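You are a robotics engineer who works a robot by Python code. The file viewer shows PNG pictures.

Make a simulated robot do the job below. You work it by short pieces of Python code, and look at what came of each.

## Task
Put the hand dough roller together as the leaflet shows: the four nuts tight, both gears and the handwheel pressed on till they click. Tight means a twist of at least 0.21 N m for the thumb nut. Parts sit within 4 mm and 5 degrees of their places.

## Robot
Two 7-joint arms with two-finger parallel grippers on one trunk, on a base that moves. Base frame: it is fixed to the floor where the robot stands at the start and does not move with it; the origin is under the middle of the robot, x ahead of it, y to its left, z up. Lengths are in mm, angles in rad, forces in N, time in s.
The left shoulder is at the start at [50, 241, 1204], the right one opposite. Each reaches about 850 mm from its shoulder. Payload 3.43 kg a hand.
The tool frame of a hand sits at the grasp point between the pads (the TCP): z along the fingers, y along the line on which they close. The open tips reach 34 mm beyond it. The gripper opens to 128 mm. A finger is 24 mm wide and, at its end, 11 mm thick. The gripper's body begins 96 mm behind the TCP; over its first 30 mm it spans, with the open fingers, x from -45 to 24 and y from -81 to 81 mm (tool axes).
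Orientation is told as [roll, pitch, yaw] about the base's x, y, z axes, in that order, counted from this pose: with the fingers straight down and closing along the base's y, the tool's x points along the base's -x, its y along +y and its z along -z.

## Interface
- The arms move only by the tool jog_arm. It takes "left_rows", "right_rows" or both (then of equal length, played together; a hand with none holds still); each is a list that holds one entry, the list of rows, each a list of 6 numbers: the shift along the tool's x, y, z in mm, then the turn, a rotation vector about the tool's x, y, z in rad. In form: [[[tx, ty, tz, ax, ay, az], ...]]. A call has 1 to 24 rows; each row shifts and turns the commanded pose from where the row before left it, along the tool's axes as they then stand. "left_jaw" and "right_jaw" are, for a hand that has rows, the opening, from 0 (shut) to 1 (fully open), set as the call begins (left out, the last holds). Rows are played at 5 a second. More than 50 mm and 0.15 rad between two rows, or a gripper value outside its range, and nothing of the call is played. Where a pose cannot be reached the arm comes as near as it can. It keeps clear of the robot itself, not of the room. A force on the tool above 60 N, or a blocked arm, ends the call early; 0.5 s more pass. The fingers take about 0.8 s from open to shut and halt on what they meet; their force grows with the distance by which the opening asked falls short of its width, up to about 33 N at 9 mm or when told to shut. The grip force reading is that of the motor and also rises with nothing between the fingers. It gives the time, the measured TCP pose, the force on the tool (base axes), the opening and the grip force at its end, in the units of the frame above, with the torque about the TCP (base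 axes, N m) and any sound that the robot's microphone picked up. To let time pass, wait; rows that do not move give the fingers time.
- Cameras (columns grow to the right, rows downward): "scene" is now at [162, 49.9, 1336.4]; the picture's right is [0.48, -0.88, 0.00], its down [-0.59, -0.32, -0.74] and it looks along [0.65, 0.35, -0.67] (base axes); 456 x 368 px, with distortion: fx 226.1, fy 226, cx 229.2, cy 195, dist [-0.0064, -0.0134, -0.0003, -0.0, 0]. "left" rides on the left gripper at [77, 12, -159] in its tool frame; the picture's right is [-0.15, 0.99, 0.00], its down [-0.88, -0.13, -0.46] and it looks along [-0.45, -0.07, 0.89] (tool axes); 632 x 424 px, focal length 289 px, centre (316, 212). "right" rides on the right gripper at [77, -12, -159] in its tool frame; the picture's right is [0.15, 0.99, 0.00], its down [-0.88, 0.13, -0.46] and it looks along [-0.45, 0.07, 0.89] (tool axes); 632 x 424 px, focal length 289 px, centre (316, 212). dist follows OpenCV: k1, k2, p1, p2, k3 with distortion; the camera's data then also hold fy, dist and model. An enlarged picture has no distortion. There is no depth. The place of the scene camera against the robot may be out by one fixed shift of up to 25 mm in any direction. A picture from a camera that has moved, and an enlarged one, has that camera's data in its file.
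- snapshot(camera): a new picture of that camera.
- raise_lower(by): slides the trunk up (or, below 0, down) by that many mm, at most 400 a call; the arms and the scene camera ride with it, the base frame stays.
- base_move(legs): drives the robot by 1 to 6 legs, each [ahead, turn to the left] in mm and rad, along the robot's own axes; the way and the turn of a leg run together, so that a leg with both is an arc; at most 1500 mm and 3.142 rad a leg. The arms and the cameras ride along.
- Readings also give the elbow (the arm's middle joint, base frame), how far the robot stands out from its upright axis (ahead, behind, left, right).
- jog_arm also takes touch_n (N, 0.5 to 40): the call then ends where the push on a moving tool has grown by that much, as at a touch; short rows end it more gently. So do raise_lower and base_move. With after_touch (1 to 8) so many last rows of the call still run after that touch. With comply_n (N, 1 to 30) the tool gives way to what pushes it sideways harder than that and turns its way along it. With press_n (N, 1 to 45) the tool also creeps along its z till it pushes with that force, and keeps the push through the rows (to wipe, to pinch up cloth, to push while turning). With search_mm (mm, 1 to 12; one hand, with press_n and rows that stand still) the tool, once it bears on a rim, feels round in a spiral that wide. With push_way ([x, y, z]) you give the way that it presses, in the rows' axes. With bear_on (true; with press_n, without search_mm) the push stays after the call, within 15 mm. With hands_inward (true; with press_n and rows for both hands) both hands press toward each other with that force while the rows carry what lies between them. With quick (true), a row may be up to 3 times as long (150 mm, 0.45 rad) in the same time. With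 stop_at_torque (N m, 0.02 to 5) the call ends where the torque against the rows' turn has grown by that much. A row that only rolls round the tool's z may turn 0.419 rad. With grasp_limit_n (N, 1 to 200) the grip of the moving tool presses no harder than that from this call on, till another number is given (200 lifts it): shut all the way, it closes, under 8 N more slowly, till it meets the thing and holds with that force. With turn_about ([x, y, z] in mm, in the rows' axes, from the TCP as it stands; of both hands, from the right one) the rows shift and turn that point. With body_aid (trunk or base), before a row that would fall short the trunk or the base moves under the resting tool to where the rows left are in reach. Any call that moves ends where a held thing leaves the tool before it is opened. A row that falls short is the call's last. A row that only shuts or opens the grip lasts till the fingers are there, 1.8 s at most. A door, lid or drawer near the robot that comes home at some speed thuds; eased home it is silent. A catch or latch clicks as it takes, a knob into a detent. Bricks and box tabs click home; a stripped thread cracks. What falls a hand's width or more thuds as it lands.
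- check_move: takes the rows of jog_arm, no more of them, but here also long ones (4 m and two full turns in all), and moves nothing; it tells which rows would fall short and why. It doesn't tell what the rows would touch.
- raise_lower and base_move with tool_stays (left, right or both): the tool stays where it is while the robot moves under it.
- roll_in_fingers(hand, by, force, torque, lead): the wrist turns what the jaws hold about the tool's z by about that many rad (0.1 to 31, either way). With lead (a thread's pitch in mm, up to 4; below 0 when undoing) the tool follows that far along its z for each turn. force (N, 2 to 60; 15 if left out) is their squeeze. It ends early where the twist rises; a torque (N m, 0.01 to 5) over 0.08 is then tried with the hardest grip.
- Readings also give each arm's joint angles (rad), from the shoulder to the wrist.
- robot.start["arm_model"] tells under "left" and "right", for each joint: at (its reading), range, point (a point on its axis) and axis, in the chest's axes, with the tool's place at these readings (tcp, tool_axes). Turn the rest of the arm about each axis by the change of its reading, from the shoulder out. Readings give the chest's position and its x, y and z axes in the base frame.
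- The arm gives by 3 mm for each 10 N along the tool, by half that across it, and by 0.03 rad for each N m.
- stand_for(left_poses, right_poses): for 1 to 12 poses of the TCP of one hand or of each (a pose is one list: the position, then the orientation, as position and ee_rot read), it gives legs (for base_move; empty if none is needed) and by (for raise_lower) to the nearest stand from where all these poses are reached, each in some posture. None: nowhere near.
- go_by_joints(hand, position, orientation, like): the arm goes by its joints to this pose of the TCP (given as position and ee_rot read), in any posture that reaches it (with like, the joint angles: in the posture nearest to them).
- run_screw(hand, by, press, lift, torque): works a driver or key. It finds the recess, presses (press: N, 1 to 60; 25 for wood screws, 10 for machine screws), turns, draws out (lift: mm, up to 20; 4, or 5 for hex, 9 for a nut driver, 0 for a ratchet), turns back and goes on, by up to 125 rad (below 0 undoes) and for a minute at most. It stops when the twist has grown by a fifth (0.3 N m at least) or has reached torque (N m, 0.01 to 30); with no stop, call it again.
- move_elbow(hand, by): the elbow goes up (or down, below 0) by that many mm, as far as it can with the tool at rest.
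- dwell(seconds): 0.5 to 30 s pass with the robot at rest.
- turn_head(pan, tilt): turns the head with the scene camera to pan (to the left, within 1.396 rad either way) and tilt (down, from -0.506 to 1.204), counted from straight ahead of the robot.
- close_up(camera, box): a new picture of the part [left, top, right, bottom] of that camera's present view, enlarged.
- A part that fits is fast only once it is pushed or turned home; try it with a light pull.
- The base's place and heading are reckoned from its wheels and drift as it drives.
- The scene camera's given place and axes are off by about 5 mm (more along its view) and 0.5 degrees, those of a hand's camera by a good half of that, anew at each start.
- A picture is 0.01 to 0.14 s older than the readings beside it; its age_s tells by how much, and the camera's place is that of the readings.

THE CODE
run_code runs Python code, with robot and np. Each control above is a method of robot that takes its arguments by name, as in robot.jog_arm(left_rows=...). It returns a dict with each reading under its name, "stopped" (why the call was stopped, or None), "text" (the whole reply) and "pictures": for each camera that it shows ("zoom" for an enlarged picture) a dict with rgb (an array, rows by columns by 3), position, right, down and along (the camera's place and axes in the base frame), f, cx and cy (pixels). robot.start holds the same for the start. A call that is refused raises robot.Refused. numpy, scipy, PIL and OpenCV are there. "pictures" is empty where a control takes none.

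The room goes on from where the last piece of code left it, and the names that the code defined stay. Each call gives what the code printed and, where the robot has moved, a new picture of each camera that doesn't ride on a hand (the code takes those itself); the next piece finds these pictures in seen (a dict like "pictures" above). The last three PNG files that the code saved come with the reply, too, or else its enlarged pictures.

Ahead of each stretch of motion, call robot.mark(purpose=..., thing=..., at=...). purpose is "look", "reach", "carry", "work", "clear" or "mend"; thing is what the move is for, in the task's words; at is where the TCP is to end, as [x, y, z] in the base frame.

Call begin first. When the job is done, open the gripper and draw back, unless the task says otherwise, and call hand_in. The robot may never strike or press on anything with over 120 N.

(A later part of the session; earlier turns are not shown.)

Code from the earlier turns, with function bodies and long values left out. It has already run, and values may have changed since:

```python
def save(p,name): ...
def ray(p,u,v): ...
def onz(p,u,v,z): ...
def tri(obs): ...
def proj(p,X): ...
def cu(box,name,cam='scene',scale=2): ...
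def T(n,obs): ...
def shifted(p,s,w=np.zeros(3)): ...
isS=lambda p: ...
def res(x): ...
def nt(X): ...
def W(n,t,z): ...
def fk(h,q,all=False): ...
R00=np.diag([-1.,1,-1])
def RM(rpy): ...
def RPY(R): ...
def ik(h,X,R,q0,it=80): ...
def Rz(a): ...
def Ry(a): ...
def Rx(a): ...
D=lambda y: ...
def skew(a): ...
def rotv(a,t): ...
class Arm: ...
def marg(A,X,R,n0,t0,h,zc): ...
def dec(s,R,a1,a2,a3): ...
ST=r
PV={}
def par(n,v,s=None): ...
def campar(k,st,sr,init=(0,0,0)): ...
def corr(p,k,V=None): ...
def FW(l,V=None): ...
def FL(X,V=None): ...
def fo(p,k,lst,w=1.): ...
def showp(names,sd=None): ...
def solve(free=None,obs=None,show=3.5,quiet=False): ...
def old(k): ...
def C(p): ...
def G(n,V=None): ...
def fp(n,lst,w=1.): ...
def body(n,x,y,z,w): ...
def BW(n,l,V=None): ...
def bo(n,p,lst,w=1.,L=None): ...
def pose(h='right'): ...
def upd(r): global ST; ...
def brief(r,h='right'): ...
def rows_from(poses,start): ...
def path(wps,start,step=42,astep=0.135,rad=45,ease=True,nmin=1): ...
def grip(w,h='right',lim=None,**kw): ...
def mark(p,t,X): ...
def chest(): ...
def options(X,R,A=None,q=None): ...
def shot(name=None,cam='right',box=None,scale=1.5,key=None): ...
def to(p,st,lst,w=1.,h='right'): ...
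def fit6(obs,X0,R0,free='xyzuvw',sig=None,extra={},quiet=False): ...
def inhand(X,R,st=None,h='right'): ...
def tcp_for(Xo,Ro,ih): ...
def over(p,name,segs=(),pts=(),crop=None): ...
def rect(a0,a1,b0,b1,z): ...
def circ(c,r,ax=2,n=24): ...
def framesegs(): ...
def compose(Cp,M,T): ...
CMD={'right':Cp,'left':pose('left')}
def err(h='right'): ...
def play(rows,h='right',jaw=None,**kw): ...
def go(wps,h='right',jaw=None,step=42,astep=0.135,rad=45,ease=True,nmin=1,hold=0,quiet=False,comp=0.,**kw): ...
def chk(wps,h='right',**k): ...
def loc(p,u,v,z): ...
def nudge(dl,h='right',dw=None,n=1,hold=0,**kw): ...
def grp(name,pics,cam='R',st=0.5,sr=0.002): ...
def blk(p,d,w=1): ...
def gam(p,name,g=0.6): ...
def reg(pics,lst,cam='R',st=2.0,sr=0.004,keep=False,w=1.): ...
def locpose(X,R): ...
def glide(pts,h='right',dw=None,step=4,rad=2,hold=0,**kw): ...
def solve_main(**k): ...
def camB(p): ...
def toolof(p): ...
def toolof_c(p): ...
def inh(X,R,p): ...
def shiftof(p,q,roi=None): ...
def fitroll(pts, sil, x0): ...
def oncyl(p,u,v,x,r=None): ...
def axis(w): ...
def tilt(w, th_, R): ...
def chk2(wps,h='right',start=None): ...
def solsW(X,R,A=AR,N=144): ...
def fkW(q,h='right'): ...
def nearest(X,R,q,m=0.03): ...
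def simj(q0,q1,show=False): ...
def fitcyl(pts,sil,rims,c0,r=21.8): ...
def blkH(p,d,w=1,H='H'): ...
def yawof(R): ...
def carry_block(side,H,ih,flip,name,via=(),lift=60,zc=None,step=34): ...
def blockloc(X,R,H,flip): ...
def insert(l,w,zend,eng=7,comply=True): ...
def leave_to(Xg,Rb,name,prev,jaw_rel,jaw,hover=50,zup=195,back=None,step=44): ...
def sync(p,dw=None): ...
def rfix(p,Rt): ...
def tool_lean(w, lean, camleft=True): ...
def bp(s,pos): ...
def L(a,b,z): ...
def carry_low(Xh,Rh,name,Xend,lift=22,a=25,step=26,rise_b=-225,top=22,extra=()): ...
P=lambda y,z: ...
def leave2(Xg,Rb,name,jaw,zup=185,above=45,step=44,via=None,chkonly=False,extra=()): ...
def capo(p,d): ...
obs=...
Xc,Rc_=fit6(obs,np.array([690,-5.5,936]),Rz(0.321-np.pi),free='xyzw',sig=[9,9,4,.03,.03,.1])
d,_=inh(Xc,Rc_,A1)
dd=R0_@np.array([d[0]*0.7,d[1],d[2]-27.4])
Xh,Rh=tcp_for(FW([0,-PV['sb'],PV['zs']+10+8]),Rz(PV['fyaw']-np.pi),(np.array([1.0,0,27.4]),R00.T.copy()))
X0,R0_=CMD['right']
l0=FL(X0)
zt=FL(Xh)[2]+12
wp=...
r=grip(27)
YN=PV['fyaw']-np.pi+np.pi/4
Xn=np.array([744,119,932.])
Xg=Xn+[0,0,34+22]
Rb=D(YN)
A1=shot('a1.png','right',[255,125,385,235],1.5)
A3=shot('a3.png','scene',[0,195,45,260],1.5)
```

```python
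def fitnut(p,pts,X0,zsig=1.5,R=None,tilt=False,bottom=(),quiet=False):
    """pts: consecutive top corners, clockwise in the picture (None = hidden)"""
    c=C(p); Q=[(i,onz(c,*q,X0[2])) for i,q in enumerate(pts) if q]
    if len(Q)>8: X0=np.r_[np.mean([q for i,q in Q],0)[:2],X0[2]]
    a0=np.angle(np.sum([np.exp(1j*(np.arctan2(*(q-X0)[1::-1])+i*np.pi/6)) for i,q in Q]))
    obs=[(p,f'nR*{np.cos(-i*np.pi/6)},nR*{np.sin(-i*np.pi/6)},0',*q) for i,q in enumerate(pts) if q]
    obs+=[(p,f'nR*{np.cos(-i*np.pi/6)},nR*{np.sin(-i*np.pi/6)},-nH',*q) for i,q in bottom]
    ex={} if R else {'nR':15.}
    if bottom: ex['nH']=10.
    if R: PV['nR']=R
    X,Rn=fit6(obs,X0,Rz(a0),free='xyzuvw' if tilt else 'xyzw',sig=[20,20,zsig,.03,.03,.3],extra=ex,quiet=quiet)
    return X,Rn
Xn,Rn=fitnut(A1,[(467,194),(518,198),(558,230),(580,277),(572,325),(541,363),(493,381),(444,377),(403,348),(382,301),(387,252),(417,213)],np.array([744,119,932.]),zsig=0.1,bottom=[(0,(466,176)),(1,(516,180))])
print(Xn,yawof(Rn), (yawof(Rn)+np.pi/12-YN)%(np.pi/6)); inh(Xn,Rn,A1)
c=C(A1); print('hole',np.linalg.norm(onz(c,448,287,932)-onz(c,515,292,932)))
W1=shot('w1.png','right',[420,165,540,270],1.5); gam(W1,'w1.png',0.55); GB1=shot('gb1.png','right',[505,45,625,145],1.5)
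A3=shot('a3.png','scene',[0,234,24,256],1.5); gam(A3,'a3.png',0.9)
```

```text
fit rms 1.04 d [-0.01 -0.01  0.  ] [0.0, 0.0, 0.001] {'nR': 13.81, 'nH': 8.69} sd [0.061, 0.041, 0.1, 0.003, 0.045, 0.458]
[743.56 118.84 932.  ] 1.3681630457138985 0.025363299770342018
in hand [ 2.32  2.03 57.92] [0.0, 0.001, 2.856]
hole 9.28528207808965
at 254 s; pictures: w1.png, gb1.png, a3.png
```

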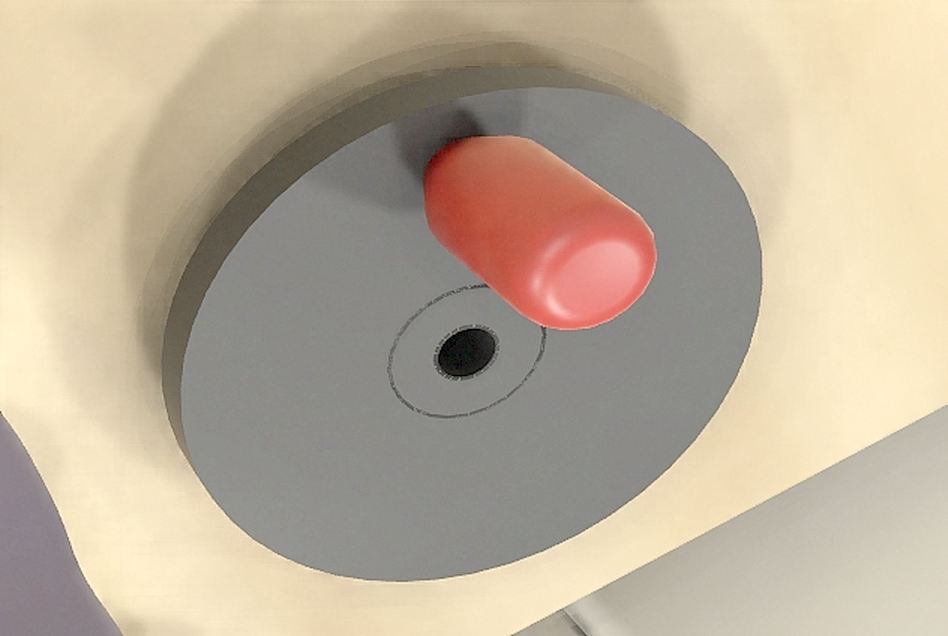

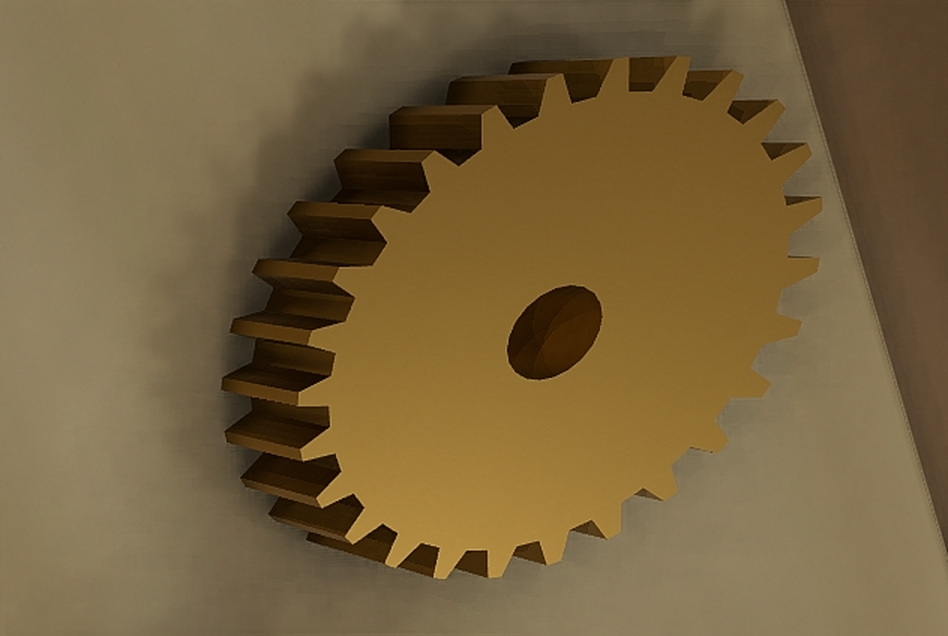

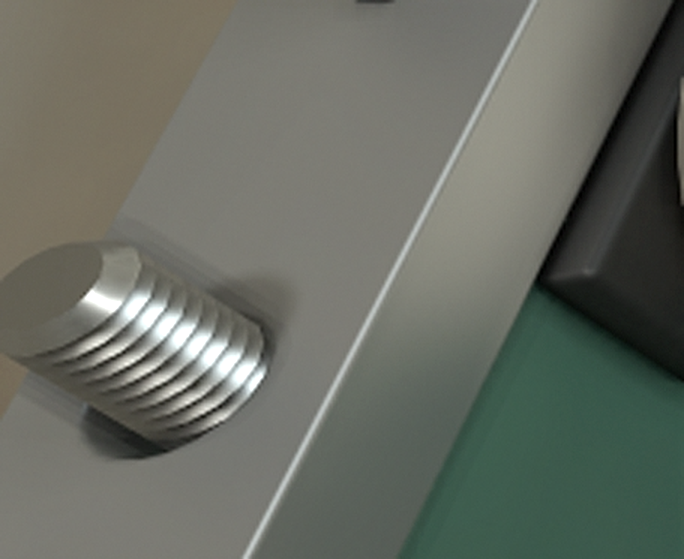

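```python
c=C(A3); q=proj(c,np.array([FW([-31.9+1,110-4,z]) for z in (133,123)])); print('px/mm',np.linalg.norm(q[0]-q[1])/10,q)
im=np.asarray(A3['rgb']).astype(float).mean(2)
from scipy.ndimage import map_coordinates
for off in ((0,0),(-25,35)):
    p0=np.array([120,295.])+off; p1=np.array([255,380.])+off; n=int(np.linalg.norm(p1-p0)); s=map_coordinates(im,np.linspace(p0,p1,n).T[::-1],order=1)
    from scipy.signal import find_peaks
    pk=find_peaks(-s,prominence=8)[0]; print(pk,np.diff(pk))
PV['nR']=13.81; PV['nH']=8.7
X0,R0_=CMD['right']; d=np.array([2.32,2.03,57.92]); Xg=X0+R0_@(d-[0,0,26.])
r=go([(Xg,D(YN+0.02))],jaw=36,step=16)
A1=shot('a1.png','right',[275,150,365,230],1.5); gam(A1,'a1.png',0.8)
```

```text
px/mm 14.456161431385123 [[144.2  272.79]
 [267.16 348.81]]
[  7  27  45  62  81  99 116 134 151] [20 18 17 19 18 17 18 17]
[ 19  37  55  73  91 109 126 144] [18 18 18 18 18 17 18]
t 254.7 stop: None | pos [745.2 119.6 957.7] loc [ 175.95 -557.94   33.86] rot [-0.002, -0.004, -2.039] F [0.4, 0.4, -0.2] M [0.01, -0.01, -0.01] w 35.9 gf 0.0
   q [1.408, 1.707, -1.459, 1.623, -1.552, 1.524, -0.426] elbow [499.5, -52.9, 1206.6] base [99.6, 327.4, 0.757] chest [98.7, 327.9, 1202.8]
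   >> right joints allow a turn about the tool's z of: [3.316, -2.443]
   miss(loc) [-1.75  0.02  1.62] [-0.002, 0.004, 0.002]
at 255 s; pictures: scene, a1.png
```

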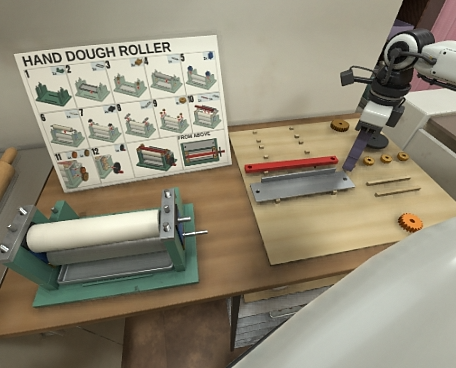

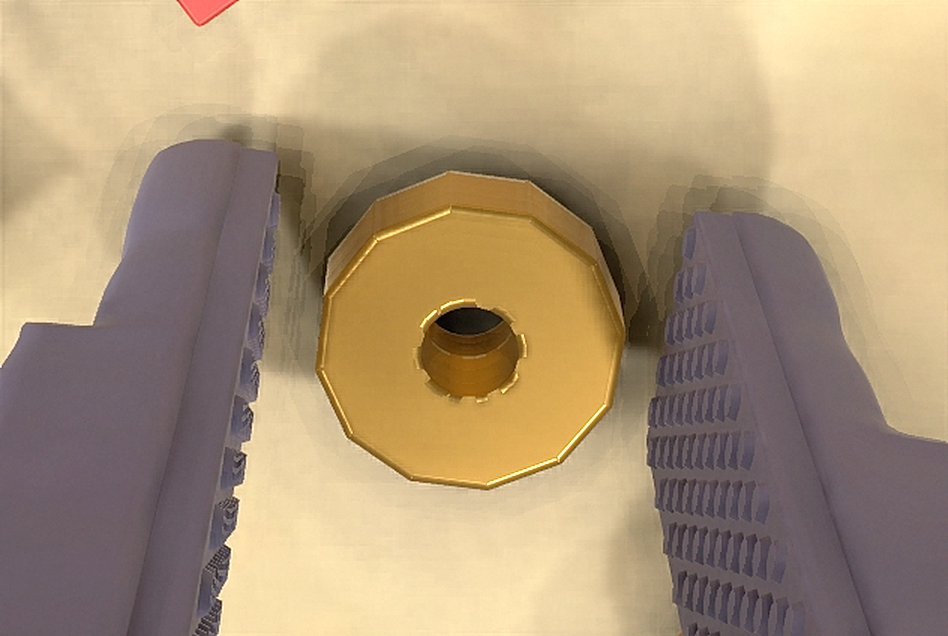

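```python
Xn,Rn=fitnut(A1,[(451,206),(533,214),(596,262),(626,337),(614,411),(562,466),(489,489),(409,480),(347,437),(316,370),(326,296),(374,236)],Xn,zsig=3,R=13.81,bottom=[(0,(450,170)),(1,(531,179))])
d,_=inh(Xn,Rn,A1); print(Xn,(yawof(Rn)+np.pi/12-yawof(pose()[1]@R00)+np.pi/12)%(np.pi/6)-np.pi/12)
# where the finger pads' middle lies in the picture
Xt,Rt=toolof_c(A1); w_=ST['right_width']/2
over(A1,'ov.png',segs=[[Xt+Rt@[x,s*w_,z] for x,z in((12,0),(12,34),(-12,34),(-12,0))] for s in(-1,1)]+[[Xt+Rt@[0,s*w_,z] for z in(0,34)] for s in (-1,1)],pts=[Xt+Rt@[0,0,d[2]]])
```

```text
fit rms 1.37 d [ 0.55 -0.05  1.23] [0.0, 0.0, 0.001] {'nH': 9.32} sd [0.186, 0.032, 0.426, 0.002, 0.253]
  off ('nR*-0.4999999999999998,nR*-0.8660254037844387,0', 614, 411) [-1.73 -3.58]
in hand [-0.45  0.66 25.41] [0.004, 0.003, 2.875]
[743.54 117.55 933.23] 0.005034874531394895
at 255 s; pictures: ov.png
```

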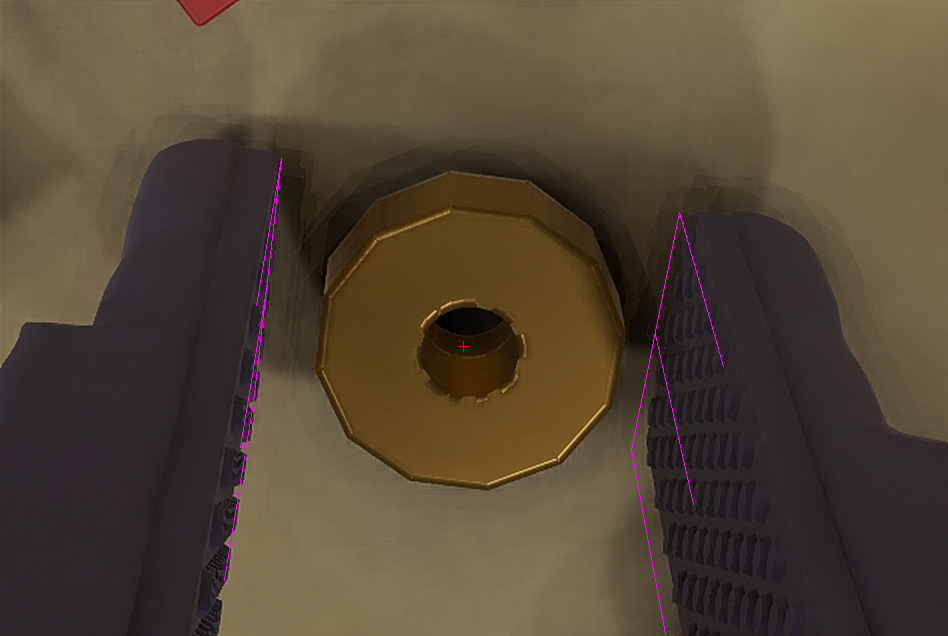

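```python
def nut_carry(a,b,ihz=25.5,hov=7,step=28):
    Xh=FW([a,b,PV['zs']+hov+15+ihz]); Rh=D(YN)
    X0,R0_=CMD['right']; l0=FL(X0); zt=FL(Xh)[2]+14
    wp=[(X0+[0,0,42],R0_),(FW([60,-375,l0[2]+46]),Rh),(FW([max(a,0)*0.5+20,-275,l0[2]+70]),Rh),(FW([a,-195,zt]),Rh),(FW([a,b-15,zt]),Rh),(Xh,Rh)]
    r=chk(wp+[(Xh-[0,0,20],Rh),(Xh-[0,0,20],D(YN-np.pi/2))],step=step)
    if 'every row' not in r['text']: return False
    mark('carry','thumb nut',Xh-[0,0,hov])
    r=go(wp,rad=[14,50,45,35,11],step=step); return not r['stopped']
r=grip(17.7)
A1=shot('a0.png','right',[275,150,365,230],1.5); gam(A1,'a0.png',0.8); NG0=A1
if 24<ST['right_width']<28:
    print(nut_carry(-31.9,110))
    A1=shot('a1.png','right',[230,80,410,260],1.5); gam(A1,'a1.png',0.7)
    A3=shot('a3.png','scene',[0,190,60,275],1.5); gam(A3,'a3.png',0.7)
```

```text
t 255.5 stop: None | pos [745.2 119.6 957.7] loc [ 175.95 -557.94   33.86] rot [-0.002, -0.004, -2.039] F [-0.9, 0.6, -0.6] M [0.01, 0.0, 0.0] w 26.8 gf 29.8
   q [1.408, 1.707, -1.459, 1.623, -1.55, 1.524, -0.428] elbow [499.5, -52.9, 1206.6] base [99.6, 327.4, 0.757] chest [98.7, 327.9, 1202.8]
   >> right joints allow a turn about the tool's z of: [3.316, -2.443]
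42 rows: every row is in reach
t 262.3 stop: None | pos [ 351.1  698.  1103.6] loc [-32.56 110.18 179.76] rot [0.0, -0.006, -2.059] F [0.8, 0.1, -0.5] M [-0.02, 0.01, 0.0] w 26.8 gf 29.4
   q [1.869, -0.117, -1.51, 1.161, -1.3, 1.714, 0.981] elbow [473.0, 428.6, 1294.0] base [99.6, 327.4, 0.757] chest [98.9, 327.9, 1202.2]
   >> right joints allow a turn about the tool's z of: [2.094, -4.014]
   miss(loc) [-0.66  0.18 -1.6 ] [-0.004, 0.004, 0.002]
True
at 262 s; pictures: scene, a0.png, a1.png, a3.png
```

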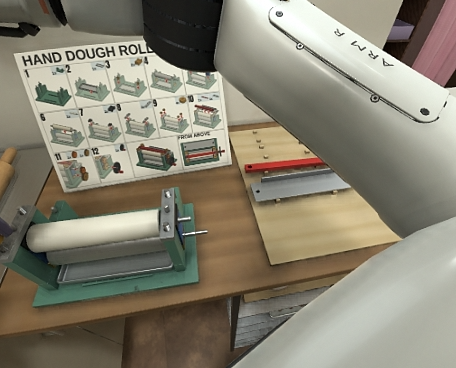

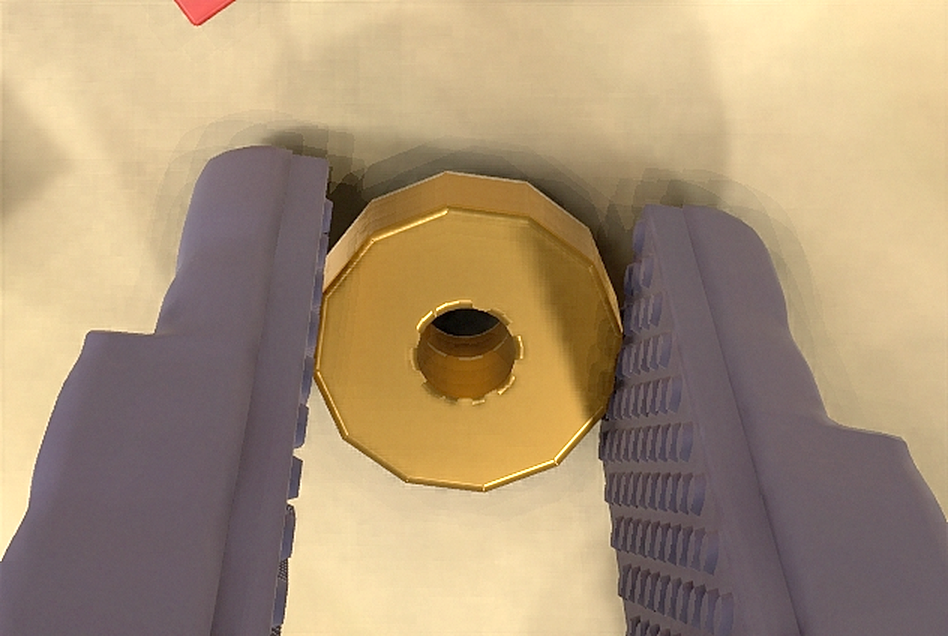

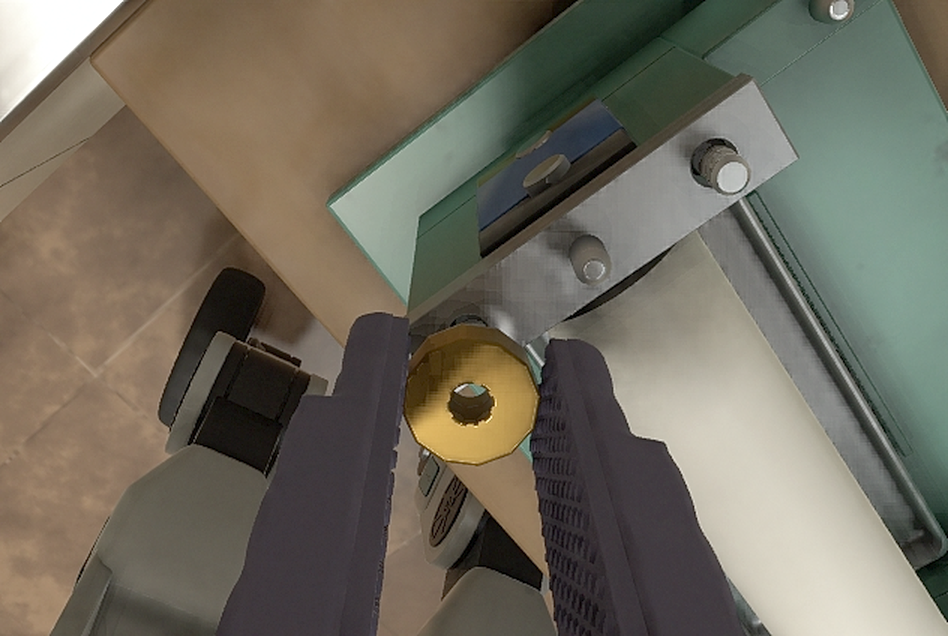

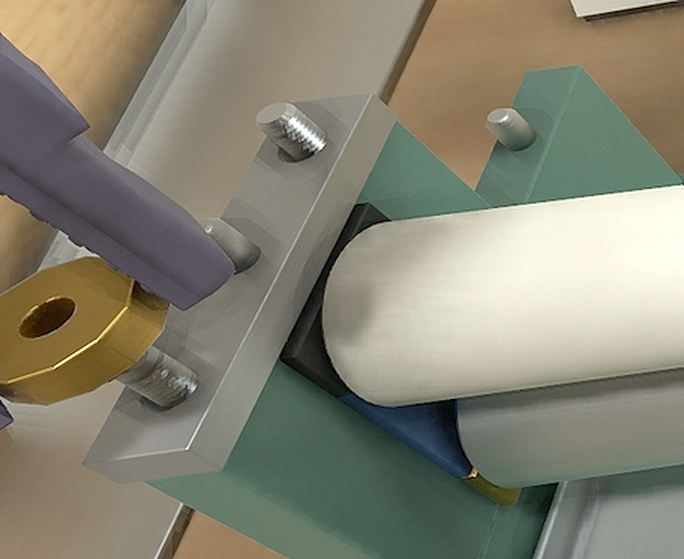

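```python
Xn,Rn=fitnut(NG0,[(447,207),(529,215),(591,263),(622,339),None,(558,468),(484,491),(404,482),(343,438),(313,372),(322,297),(370,237)],Xn,zsig=3,R=13.81)
ihN=inh(Xn,Rn,NG0)
A2=shot('a2.png','right',[280,160,350,230],1.5); gam(A2,'a2.png',0.7)
reg([A1,A2],[(A1,'sa,sb,zs',732,177),(A1,'ap,sb,zpin',840,9),(A1,'af,bl,0',329,204),(A1,'-a2,LO,0',420,214),(A1,'a2,LO,zr',660,36),(A1,'0,sb+1,zp+22.7',594,269),(A1,'cL,sb+1+cW,zp+10',752,80),(A1,'cL,sb+1-cW,zp+10',800,157)])
Xt,Rt=toolof_c(A1); print('tool',FL(Xt),'nut bottom',FL(Xt+Rt@(ihN[0]+[0,0,15])),'tilt',Rz(-PV['fyaw'])@Rt[:,2])
circ=lambda c,r,n=24:[FW(np.array(c)+[r*np.cos(t),r*np.sin(t),0]) for t in np.linspace(0,2*np.pi,n+1)]
over(A2,'ov.png',segs=[circ([-31.9,110,121.7],4),circ([-31.9,111,121.7],5.2)])
```

```text
fit rms 1.51 d [-0.71 -1.09 -0.22] [0.0, 0.0, 0.001] {} sd [0.196, 0.036, 0.445, 0.003]
in hand [-0.71  0.31 25.61] [0.004, 0.003, 2.876]
rms 11.42
  off  a2,LO,zr (660, 36) [39.66 22.21]
h36 cam shift loc [2.63 1.05 1.96] rot [-0.0071, -0.0034, -0.0008]
tool [-33.01 110.26 181.6 ] nut bottom [-33.76 109.22 141.  ] tilt [-0.01 -0.01 -1.  ]
at 262 s; pictures: a2.png, ov.png
```

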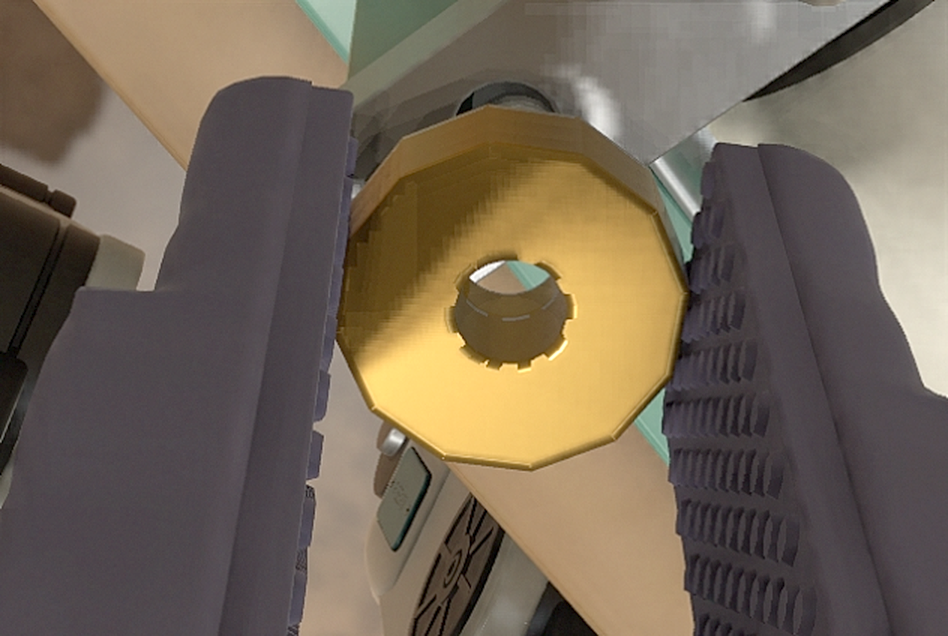

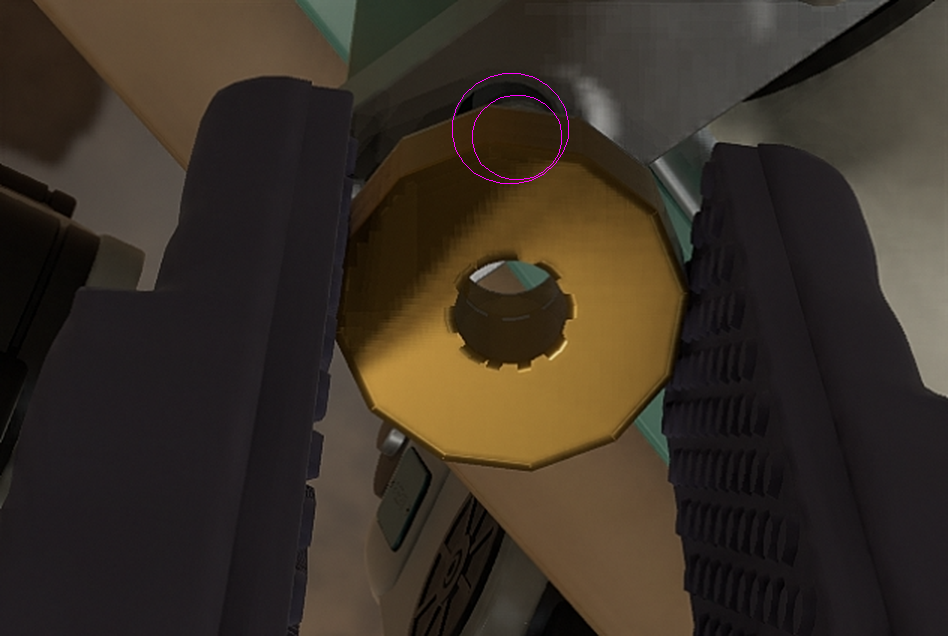

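```python
reg([A1,A2],[(A1,'sa,sb,zs',732,177),(A1,'ap,sb,zpin',840,9),(A1,'af,bl,0',329,204),(A1,'-a2,LO,0',420,214),(A1,'a2,LO,0',660,36),(A1,'0,sb+1,zp+22.7',594,269),(A1,'cL,sb+1+cW,zp+10',752,80),(A1,'cL,sb+1-cW,zp+10',800,157)])
Xt,Rt=toolof_c(A1); print('tool',FL(Xt),'nut bottom',FL(Xt+Rt@(ihN[0]+[0,0,15])),'tilt',(Rz(-PV['fyaw'])@Rt[:,2]).round(3).tolist())
over(A2,'ov.png',segs=[circ([-31.9,110,121.7],4),circ([-31.9,111,121.7],5.2)])
over(A1,'ov1.png',segs=[circ([31.9,110,121.7],4),circ([31.9,111,121.7],5.2),circ([31.9,110,133.9],3),[FW([s*46.45,111+t*9.77,121.7]) for s,t in((1,1),(1,-1),(-1,-1),(-1,1),(1,1))]])
```

```text
rms 1.03
h37 cam shift loc [2.7  0.53 2.02] rot [-0.0057, -0.0044, -0.0037]
tool [-32.96 110.03 181.54] nut bottom [-33.75 109.09 140.94] tilt [-0.013, -0.006, -1.0]
at 262 s; pictures: ov.png, ov1.png
```

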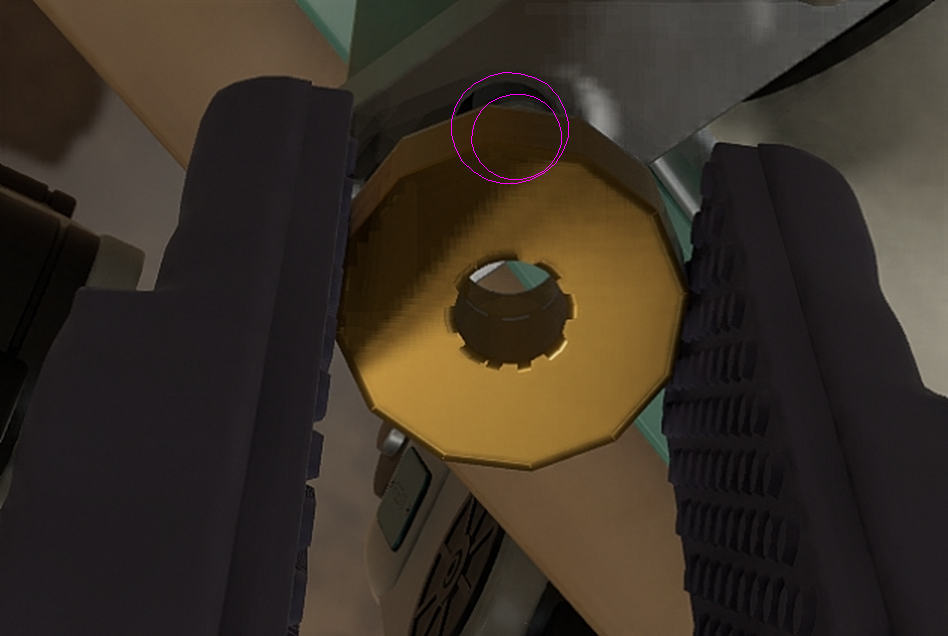

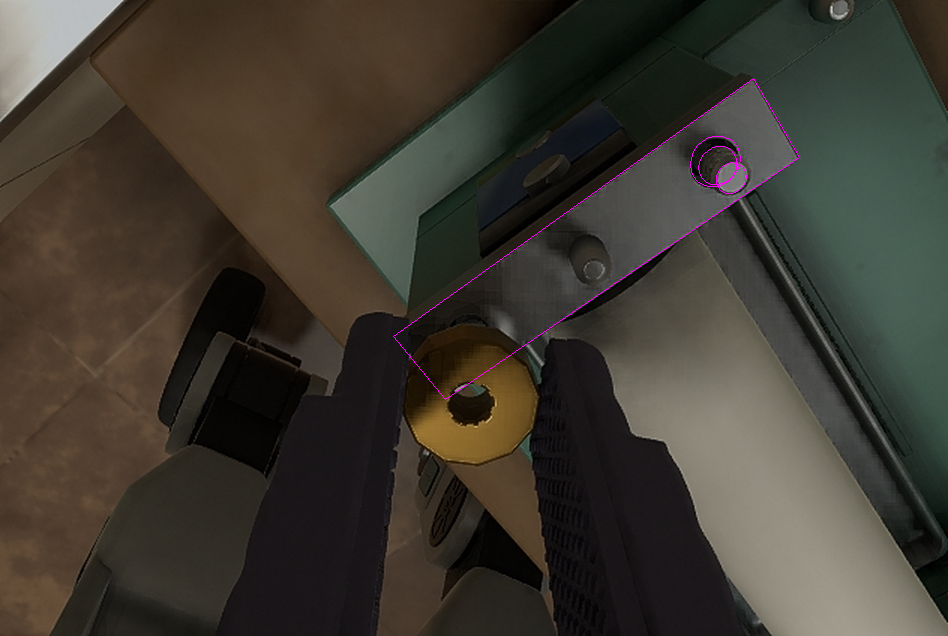

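```python
r=glide([(1.45,0.75,-3),(1.45,0.75,-16)],dw=[0.004,-0.009,0],touch_n=4,step=3)
A1=shot('a1.png','right',[230,80,410,260],1.5); gam(A1,'a1.png',0.7)
A3=shot('a3.png','scene',[0,190,60,275],1.5); gam(A3,'a3.png',0.7)
```

```text
t 264.2 stop: stopped in row 6 (right hand): the force on the tool changed by as much as was asked; the commanded pose now lies on the row's line, as far along as the tool got | pos [ 352.3  700.  1091.4] loc [-30.83 111.74 167.56] rot [0.003, 0.003, -2.058] F [0.9, -3.5, 1.1] M [-0.02, 0.07, 0.03] w 26.8 gf 29.0
   q [1.85, -0.113, -1.527, 1.178, -1.319, 1.689, 0.986] elbow [478.3, 428.0, 1286.5] base [99.6, 327.4, 0.757] chest [98.8, 327.6, 1202.2]
   >> right joints allow a turn about the tool's z of: [2.094, -4.014]
   >> stopped in row 6 (right hand): the force on the tool changed by as much as was asked; the commanded pose now lies on the row's line, as far along as the tool got
   moved(loc) [  1.73   1.56 -12.2 ] [0.004, -0.008, 0.001] F loc [-0.16 -3.61  1.1 ] M loc [0.   0.07 0.03]
at 264 s; pictures: scene, a1.png, a3.png
```

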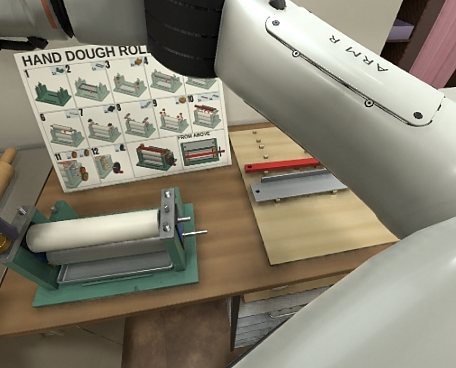

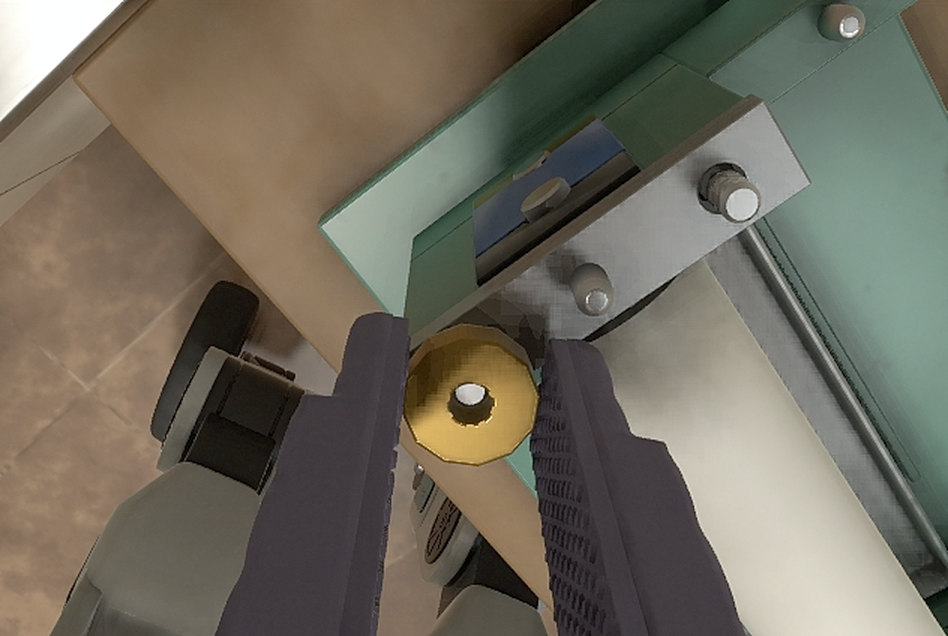

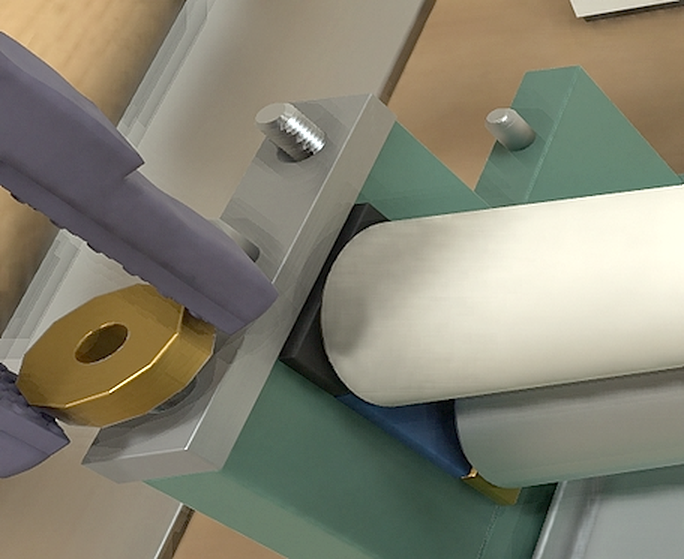

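```python
mark('work','thumb nut',FW([-31.9,110,162]))
r=glide([(0,-1.2,-1.5),(0,-1.2,-6)],touch_n=5,step=1.5)
A1=shot('a1.png','right',[230,80,410,260],1.5); gam(A1,'a1.png',0.7)
A3=shot('a3.png','scene',[0,190,60,275],1.5); gam(A3,'a3.png',0.7)
```

```text
t 265.5 stop: stopped in row 4 (right hand): the force on the tool changed by as much as was asked; the commanded pose now lies on the row's line, as far along as the tool got | pos [ 352.3  699.9 1091.4] loc [-30.86 111.65 167.56] rot [0.003, 0.004, -2.058] F [-0.8, -0.4, -0.9] M [0.02, 0.02, -0.03] w 26.8 gf 28.7
   q [1.852, -0.11, -1.525, 1.185, -1.321, 1.688, 0.99] elbow [477.1, 427.7, 1290.1] base [99.6, 327.4, 0.757] chest [98.8, 328.0, 1202.1]
   >> right joints allow a turn about the tool's z of: [2.094, -4.014]
   >> stopped in row 4 (right hand): the force on the tool changed by as much as was asked; the commanded pose now lies on the row's line, as far along as the tool got
   moved(loc) [-0.03 -0.1   0.  ] [0.001, -0.001, -0.0] F loc [-0.88 -0.15 -0.9 ] M loc [ 0.02  0.01 -0.03]
at 266 s; pictures: scene, a1.png, a3.png
```

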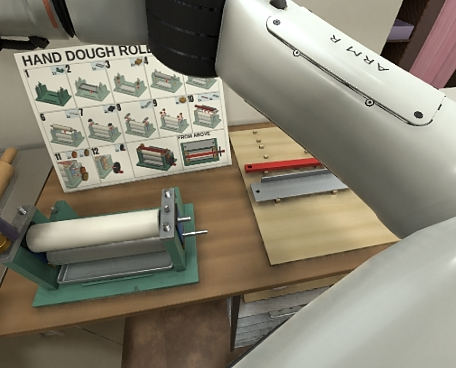

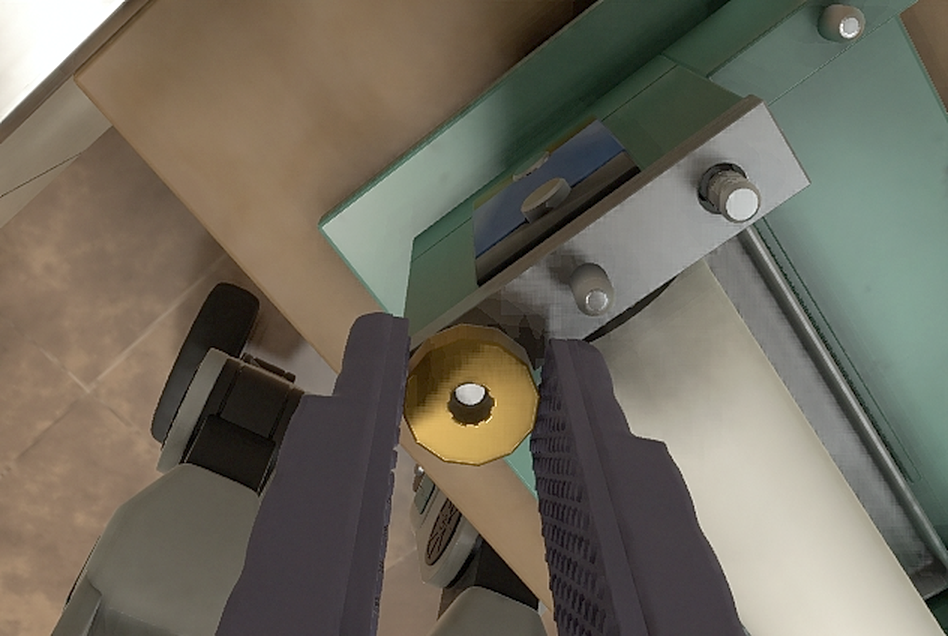

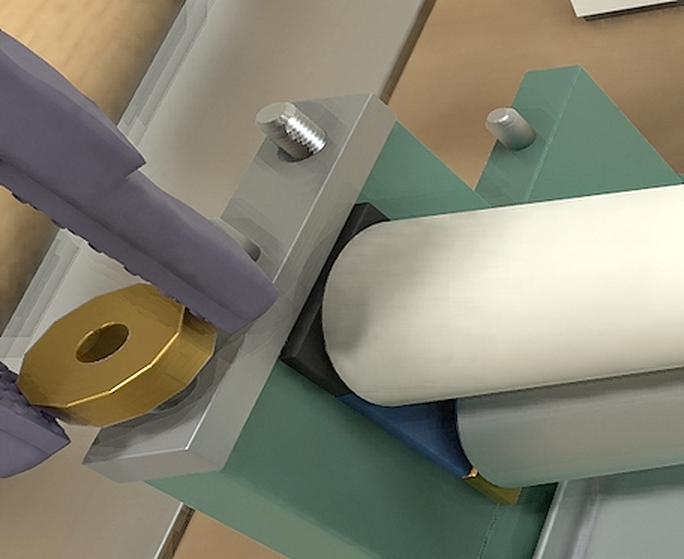

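```python
B0=shot('a0.png','scene',[0,215,40,265],1.5); gam(B0,'a0.png',0.7)
r=upd(robot.roll_in_fingers(hand='right',by=6.28,force=15,torque=0.3,lead=1.25)); brief(r); CMD['right']=pose()
A1=shot('a1.png','right',[230,80,410,260],1.5); gam(A1,'a1.png',0.7)
A3=shot('a3.png','scene',[0,215,40,265],1.5); gam(A3,'a3.png',0.7)
```

```text
t 298.9 stop: None | pos [ 351.8  698.6 1090.9] loc [-31.72 110.55 167.06] rot [0.011, -0.004, -2.057] F [-1.0, 0.2, 0.6] M [0.01, 0.01, 0.03] w 63.4 gf 0.0
   q [1.848, -0.117, -1.522, 1.178, -1.325, 1.7, 0.991] elbow [475.7, 430.9, 1286.8] base [99.6, 327.4, 0.757] chest [98.8, 328.0, 1202.2]
   >> fingers rolled: 6.283
   >> strokes: 4
at 299 s; pictures: scene, a0.png, a1.png, a3.png
```

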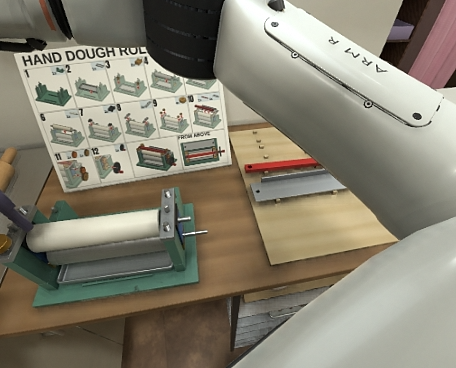

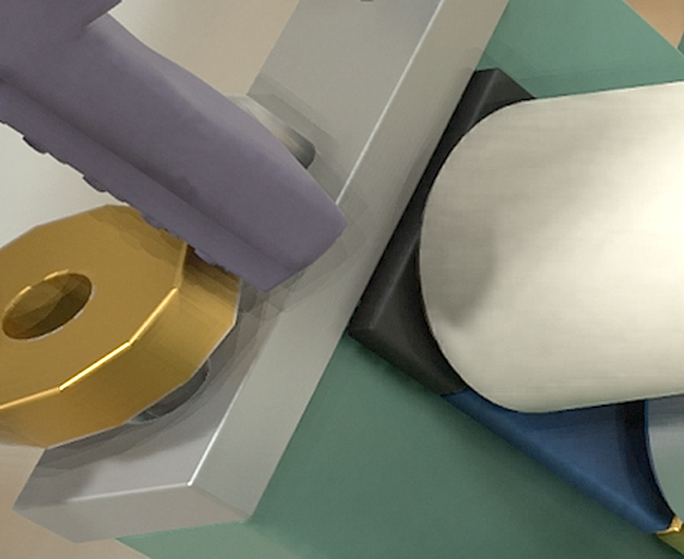

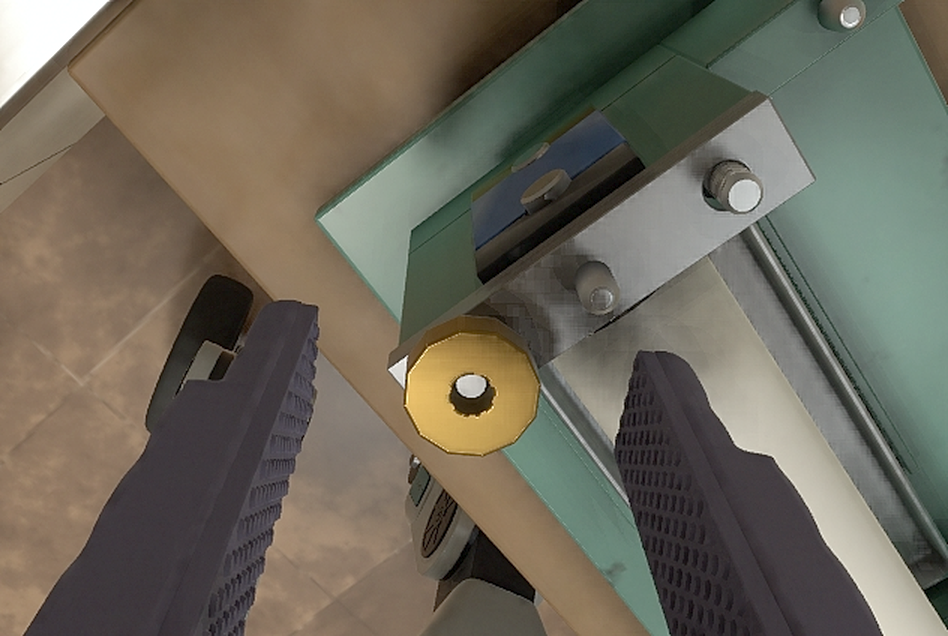

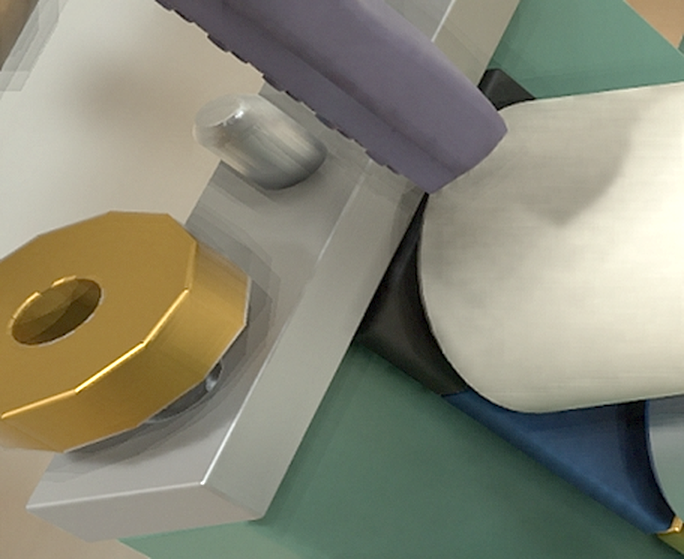

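```python
A2=shot('a2.png','right',[280,160,350,230],1.5); gam(A2,'a2.png',0.7)
reg([A1,A2],[(A1,'sa,sb,zs',743,195),(A1,'ap,sb,zpin',851,17),(A1,'af,bl,0',316,217),(A1,'-a2,LO,0',412,231),(A1,'a2,LO,0',660,44)])
Xt,Rt=toolof_c(A1); print('tool',FL(Xt),'tilt',(Rz(-PV['fyaw'])@Rt[:,2]).round(3).tolist())
obs=[(A1,'cL,cW,0',769,96),(A1,'cL,-cW,0',816,180),(A1,'-cL,cW,0',388,369),(A1,'0,0,cP',602,299)]
Xc,Rc_=fit6(obs,FW([0,110,121.7]),Rz(PV['fyaw']),free='xyzw',sig=[3,3,0.5,.03,.03,.1]); locpose(Xc,Rc_)
```

```text
rms 0.8
h38 cam shift loc [ 1.47 -0.77  0.93] rot [-0.0008, -0.0025, -0.005]
tool [-32.63 109.99 167.85] tilt [0.0, -0.008, -1.0]
fit rms 0.79 d [-0.4  -0.41  0.85] [0.0, 0.0, 0.005] {} sd [0.104, 0.195, 0.465, 0.003]
loc [ -0.4  109.59 122.55] rot [0.0, 0.0, 0.005]
at 299 s; pictures: a2.png
```

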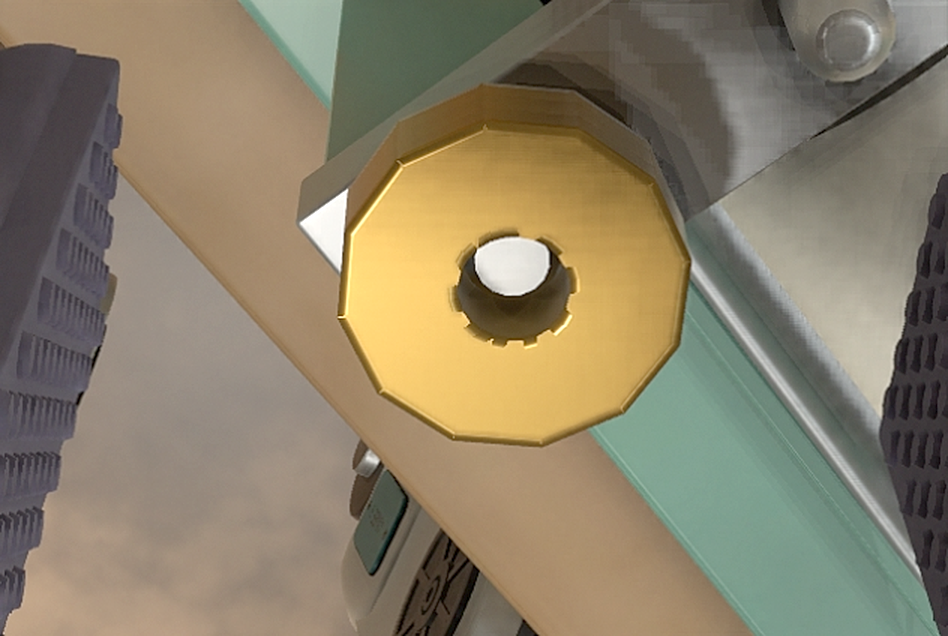

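```python
Xn,Rn=fitnut(A2,[(485,123),(579,131),(654,183),(692,265),(683,348),(624,414),(543,447),(453,441),(379,394),(338,316),(345,232),(399,160)],FW([-31.9,110,142.5]),zsig=3,R=13.81)
print(FL(Xn)); inh(Xn,Rn,A2); print('flat err',(yawof(Rn)+np.pi/12-yawof(Rt@R00)+np.pi/12)%(np.pi/6)-np.pi/12)
print(robot.check_move(right_rows=[[[0,0,-8,0,0,0]]+[[0,0,0,0,0,-0.4]]*9+[[0,0,8,0,0,0]]+[[0,0,0,0,0,0.42]]*13])['text'])
print(robot.start['arm_model']['right'])
print(ST['text'])
```

```text
fit rms 1.16 d [-0.23  0.03 -0.53] [0.0, 0.0, 0.001] {} sd [0.148, 0.032, 0.346, 0.002]
[-31.56 110.33 141.97]
in hand [ 1.12  0.37 25.88] [0.009, -0.007, 2.834]
flat err 0.04570787265611004
every row is in reach
{'at': [2.05024, 0.11188, -1.28299, 1.40953, -1.1205, 1.95006, -1.68564], 'range': [[-1.15192, 2.96706], [-0.40143, 2.56563], [-2.56563, 2.56563], [0.03491, 2.51327], [-2.86234, 2.86234], [-2.00713, 2.00713], [-3.00197, 3.00197]], 'point': [[50.0, -176.7, 0.0], [50.0, -241.1, 0.0], [132.0, -251.5, 42.6], [322.6, -256.7, 148.1], [350.3, -173.4, 191.8], [372.0, 14.8, 267.5], [371.9, 14.9, 212.5]], 'axis': [[0.0, -1.0, 0.0], [0.4613, 0.0, -0.8873], [0.8817, -0.1116, 0.4584], [-0.4704, -0.2821, 0.8361], [0.1061, 0.9226, 0.3709], [-0.9935, 0.1142, 0.0001], [0.0, 0.0008, -1.0]], 'slides': [False, False, False, False, False, False, False], 'tcp': [371.9, 15.0, 31.5], 'tool_axes': [[-1.0, -0.0005, 0.0], [-0.0005, 1.0, 0.0008], [0.0, 0.0008, -1.0]]}
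clock: 298.9
left_position: [169.3, 794.6, 1201.1]
left_ee_rot: [-0.001, 0.001, 0.759]
left_contact_force: [0.5, 0.2, 0.3]
left_mean force: [-0.04, 0.13, 0.34]
left_moment: [-0.02, 0.0, 0.01]
left_width: 128.1
left_grip_force: 0.1
left_joint angles: [-0.335, 2.274, 0.768, 1.841, 2.293, -1.662, 0.695]
left_elbow: [-126.4, 761.0, 1396.8]
right_position: [351.8, 698.6, 1090.9]
right_ee_rot: [0.011, -0.004, -2.057]
right_contact_force: [-1.0, 0.2, 0.6]
right_mean force: [-0.09, -0.08, 0.02]
right_moment: [0.01, 0.01, 0.03]
right_width: 63.4
right_grip_force: 0.0
right_joint angles: [1.848, -0.117, -1.522, 1.178, -1.325, 1.7, 0.991]
right_elbow: [475.7, 430.9, 1286.8]
trunk travel left (down, up): [-373.0, 28.0]
robot x, y, heading: [99.6, 327.4, 0.757]
stands out: [531.0, 280.0, 543.0, 297.0]
chest position: [98.8, 328.0, 1202.2]
chest axes: [[0.7253, 0.6884, 0.0], [-0.6884, 0.7253, 0.0], [0.0, 0.0, 1.0]]
head pan, tilt: [-0.62, 0.852]
fingers rolled: 6.283
strokes: 4
at 299 s; pictures: scene
```

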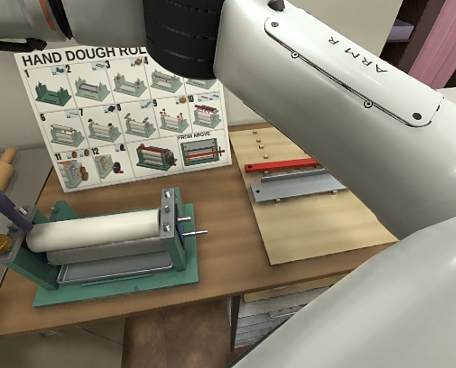

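```python
def rollrows(ang,step=0.41):
    n=int(np.ceil(abs(ang)/step)); w=np.ones(n)
    return [[0,0,0,0,0,float(ang/n)]]*n
def windback(ang,lift=4.5,down=4.5,dxy=(0,0),dw=(0,0),jaw=32,lead0=True):
    rows=([[0.]*6] if lead0 else [])+[[dxy[0],dxy[1],-lift,dw[0],dw[1],0]]+rollrows(-ang)+[[0,0,down,0,0,0]]
    r=play(rows,jaw=jaw); brief(r); return r
Rt=toolof_c(A2)[1]; wl=Rt.T@(Rz(PV['fyaw'])@np.array([0.008,0,0]))
# the turn about the TCP moves the point 26 mm below it
dxy=np.array([1.12,0.37,0])-np.cross(wl,[0,0,26]); print(wl,dxy)
r=windback(3.665+0.046,lift=5,down=3.2,dxy=dxy[:2],dw=wl[:2],lead0=False)
A2=shot('a2.png','right',[280,160,350,230],1.5); gam(A2,'a2.png',0.7); A1=shot('a1.png','right',[230,80,410,260],1.5); gam(A1,'a1.png',0.7)
```

```text
[0.01 0.01 0.  ] [0.97 0.52 0.  ]
t 301.9 stop: None | pos [ 351.5  698.4 1093.4] loc [-32.06 110.45 169.56] rot [0.0, -0.004, 1.649] F [-0.8, 0.0, 1.4] M [0.0, -0.05, 0.02] w 32.3 gf 0.1
   q [1.773, -0.112, -1.419, 1.192, -1.429, 1.761, -2.698] elbow [481.1, 432.1, 1268.2] base [99.6, 327.4, 0.757] chest [99.0, 328.2, 1204.5]
   >> right joints allow a turn about the tool's z of: [5.934, -0.175]
at 302 s; pictures: scene, a2.png, a1.png
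```

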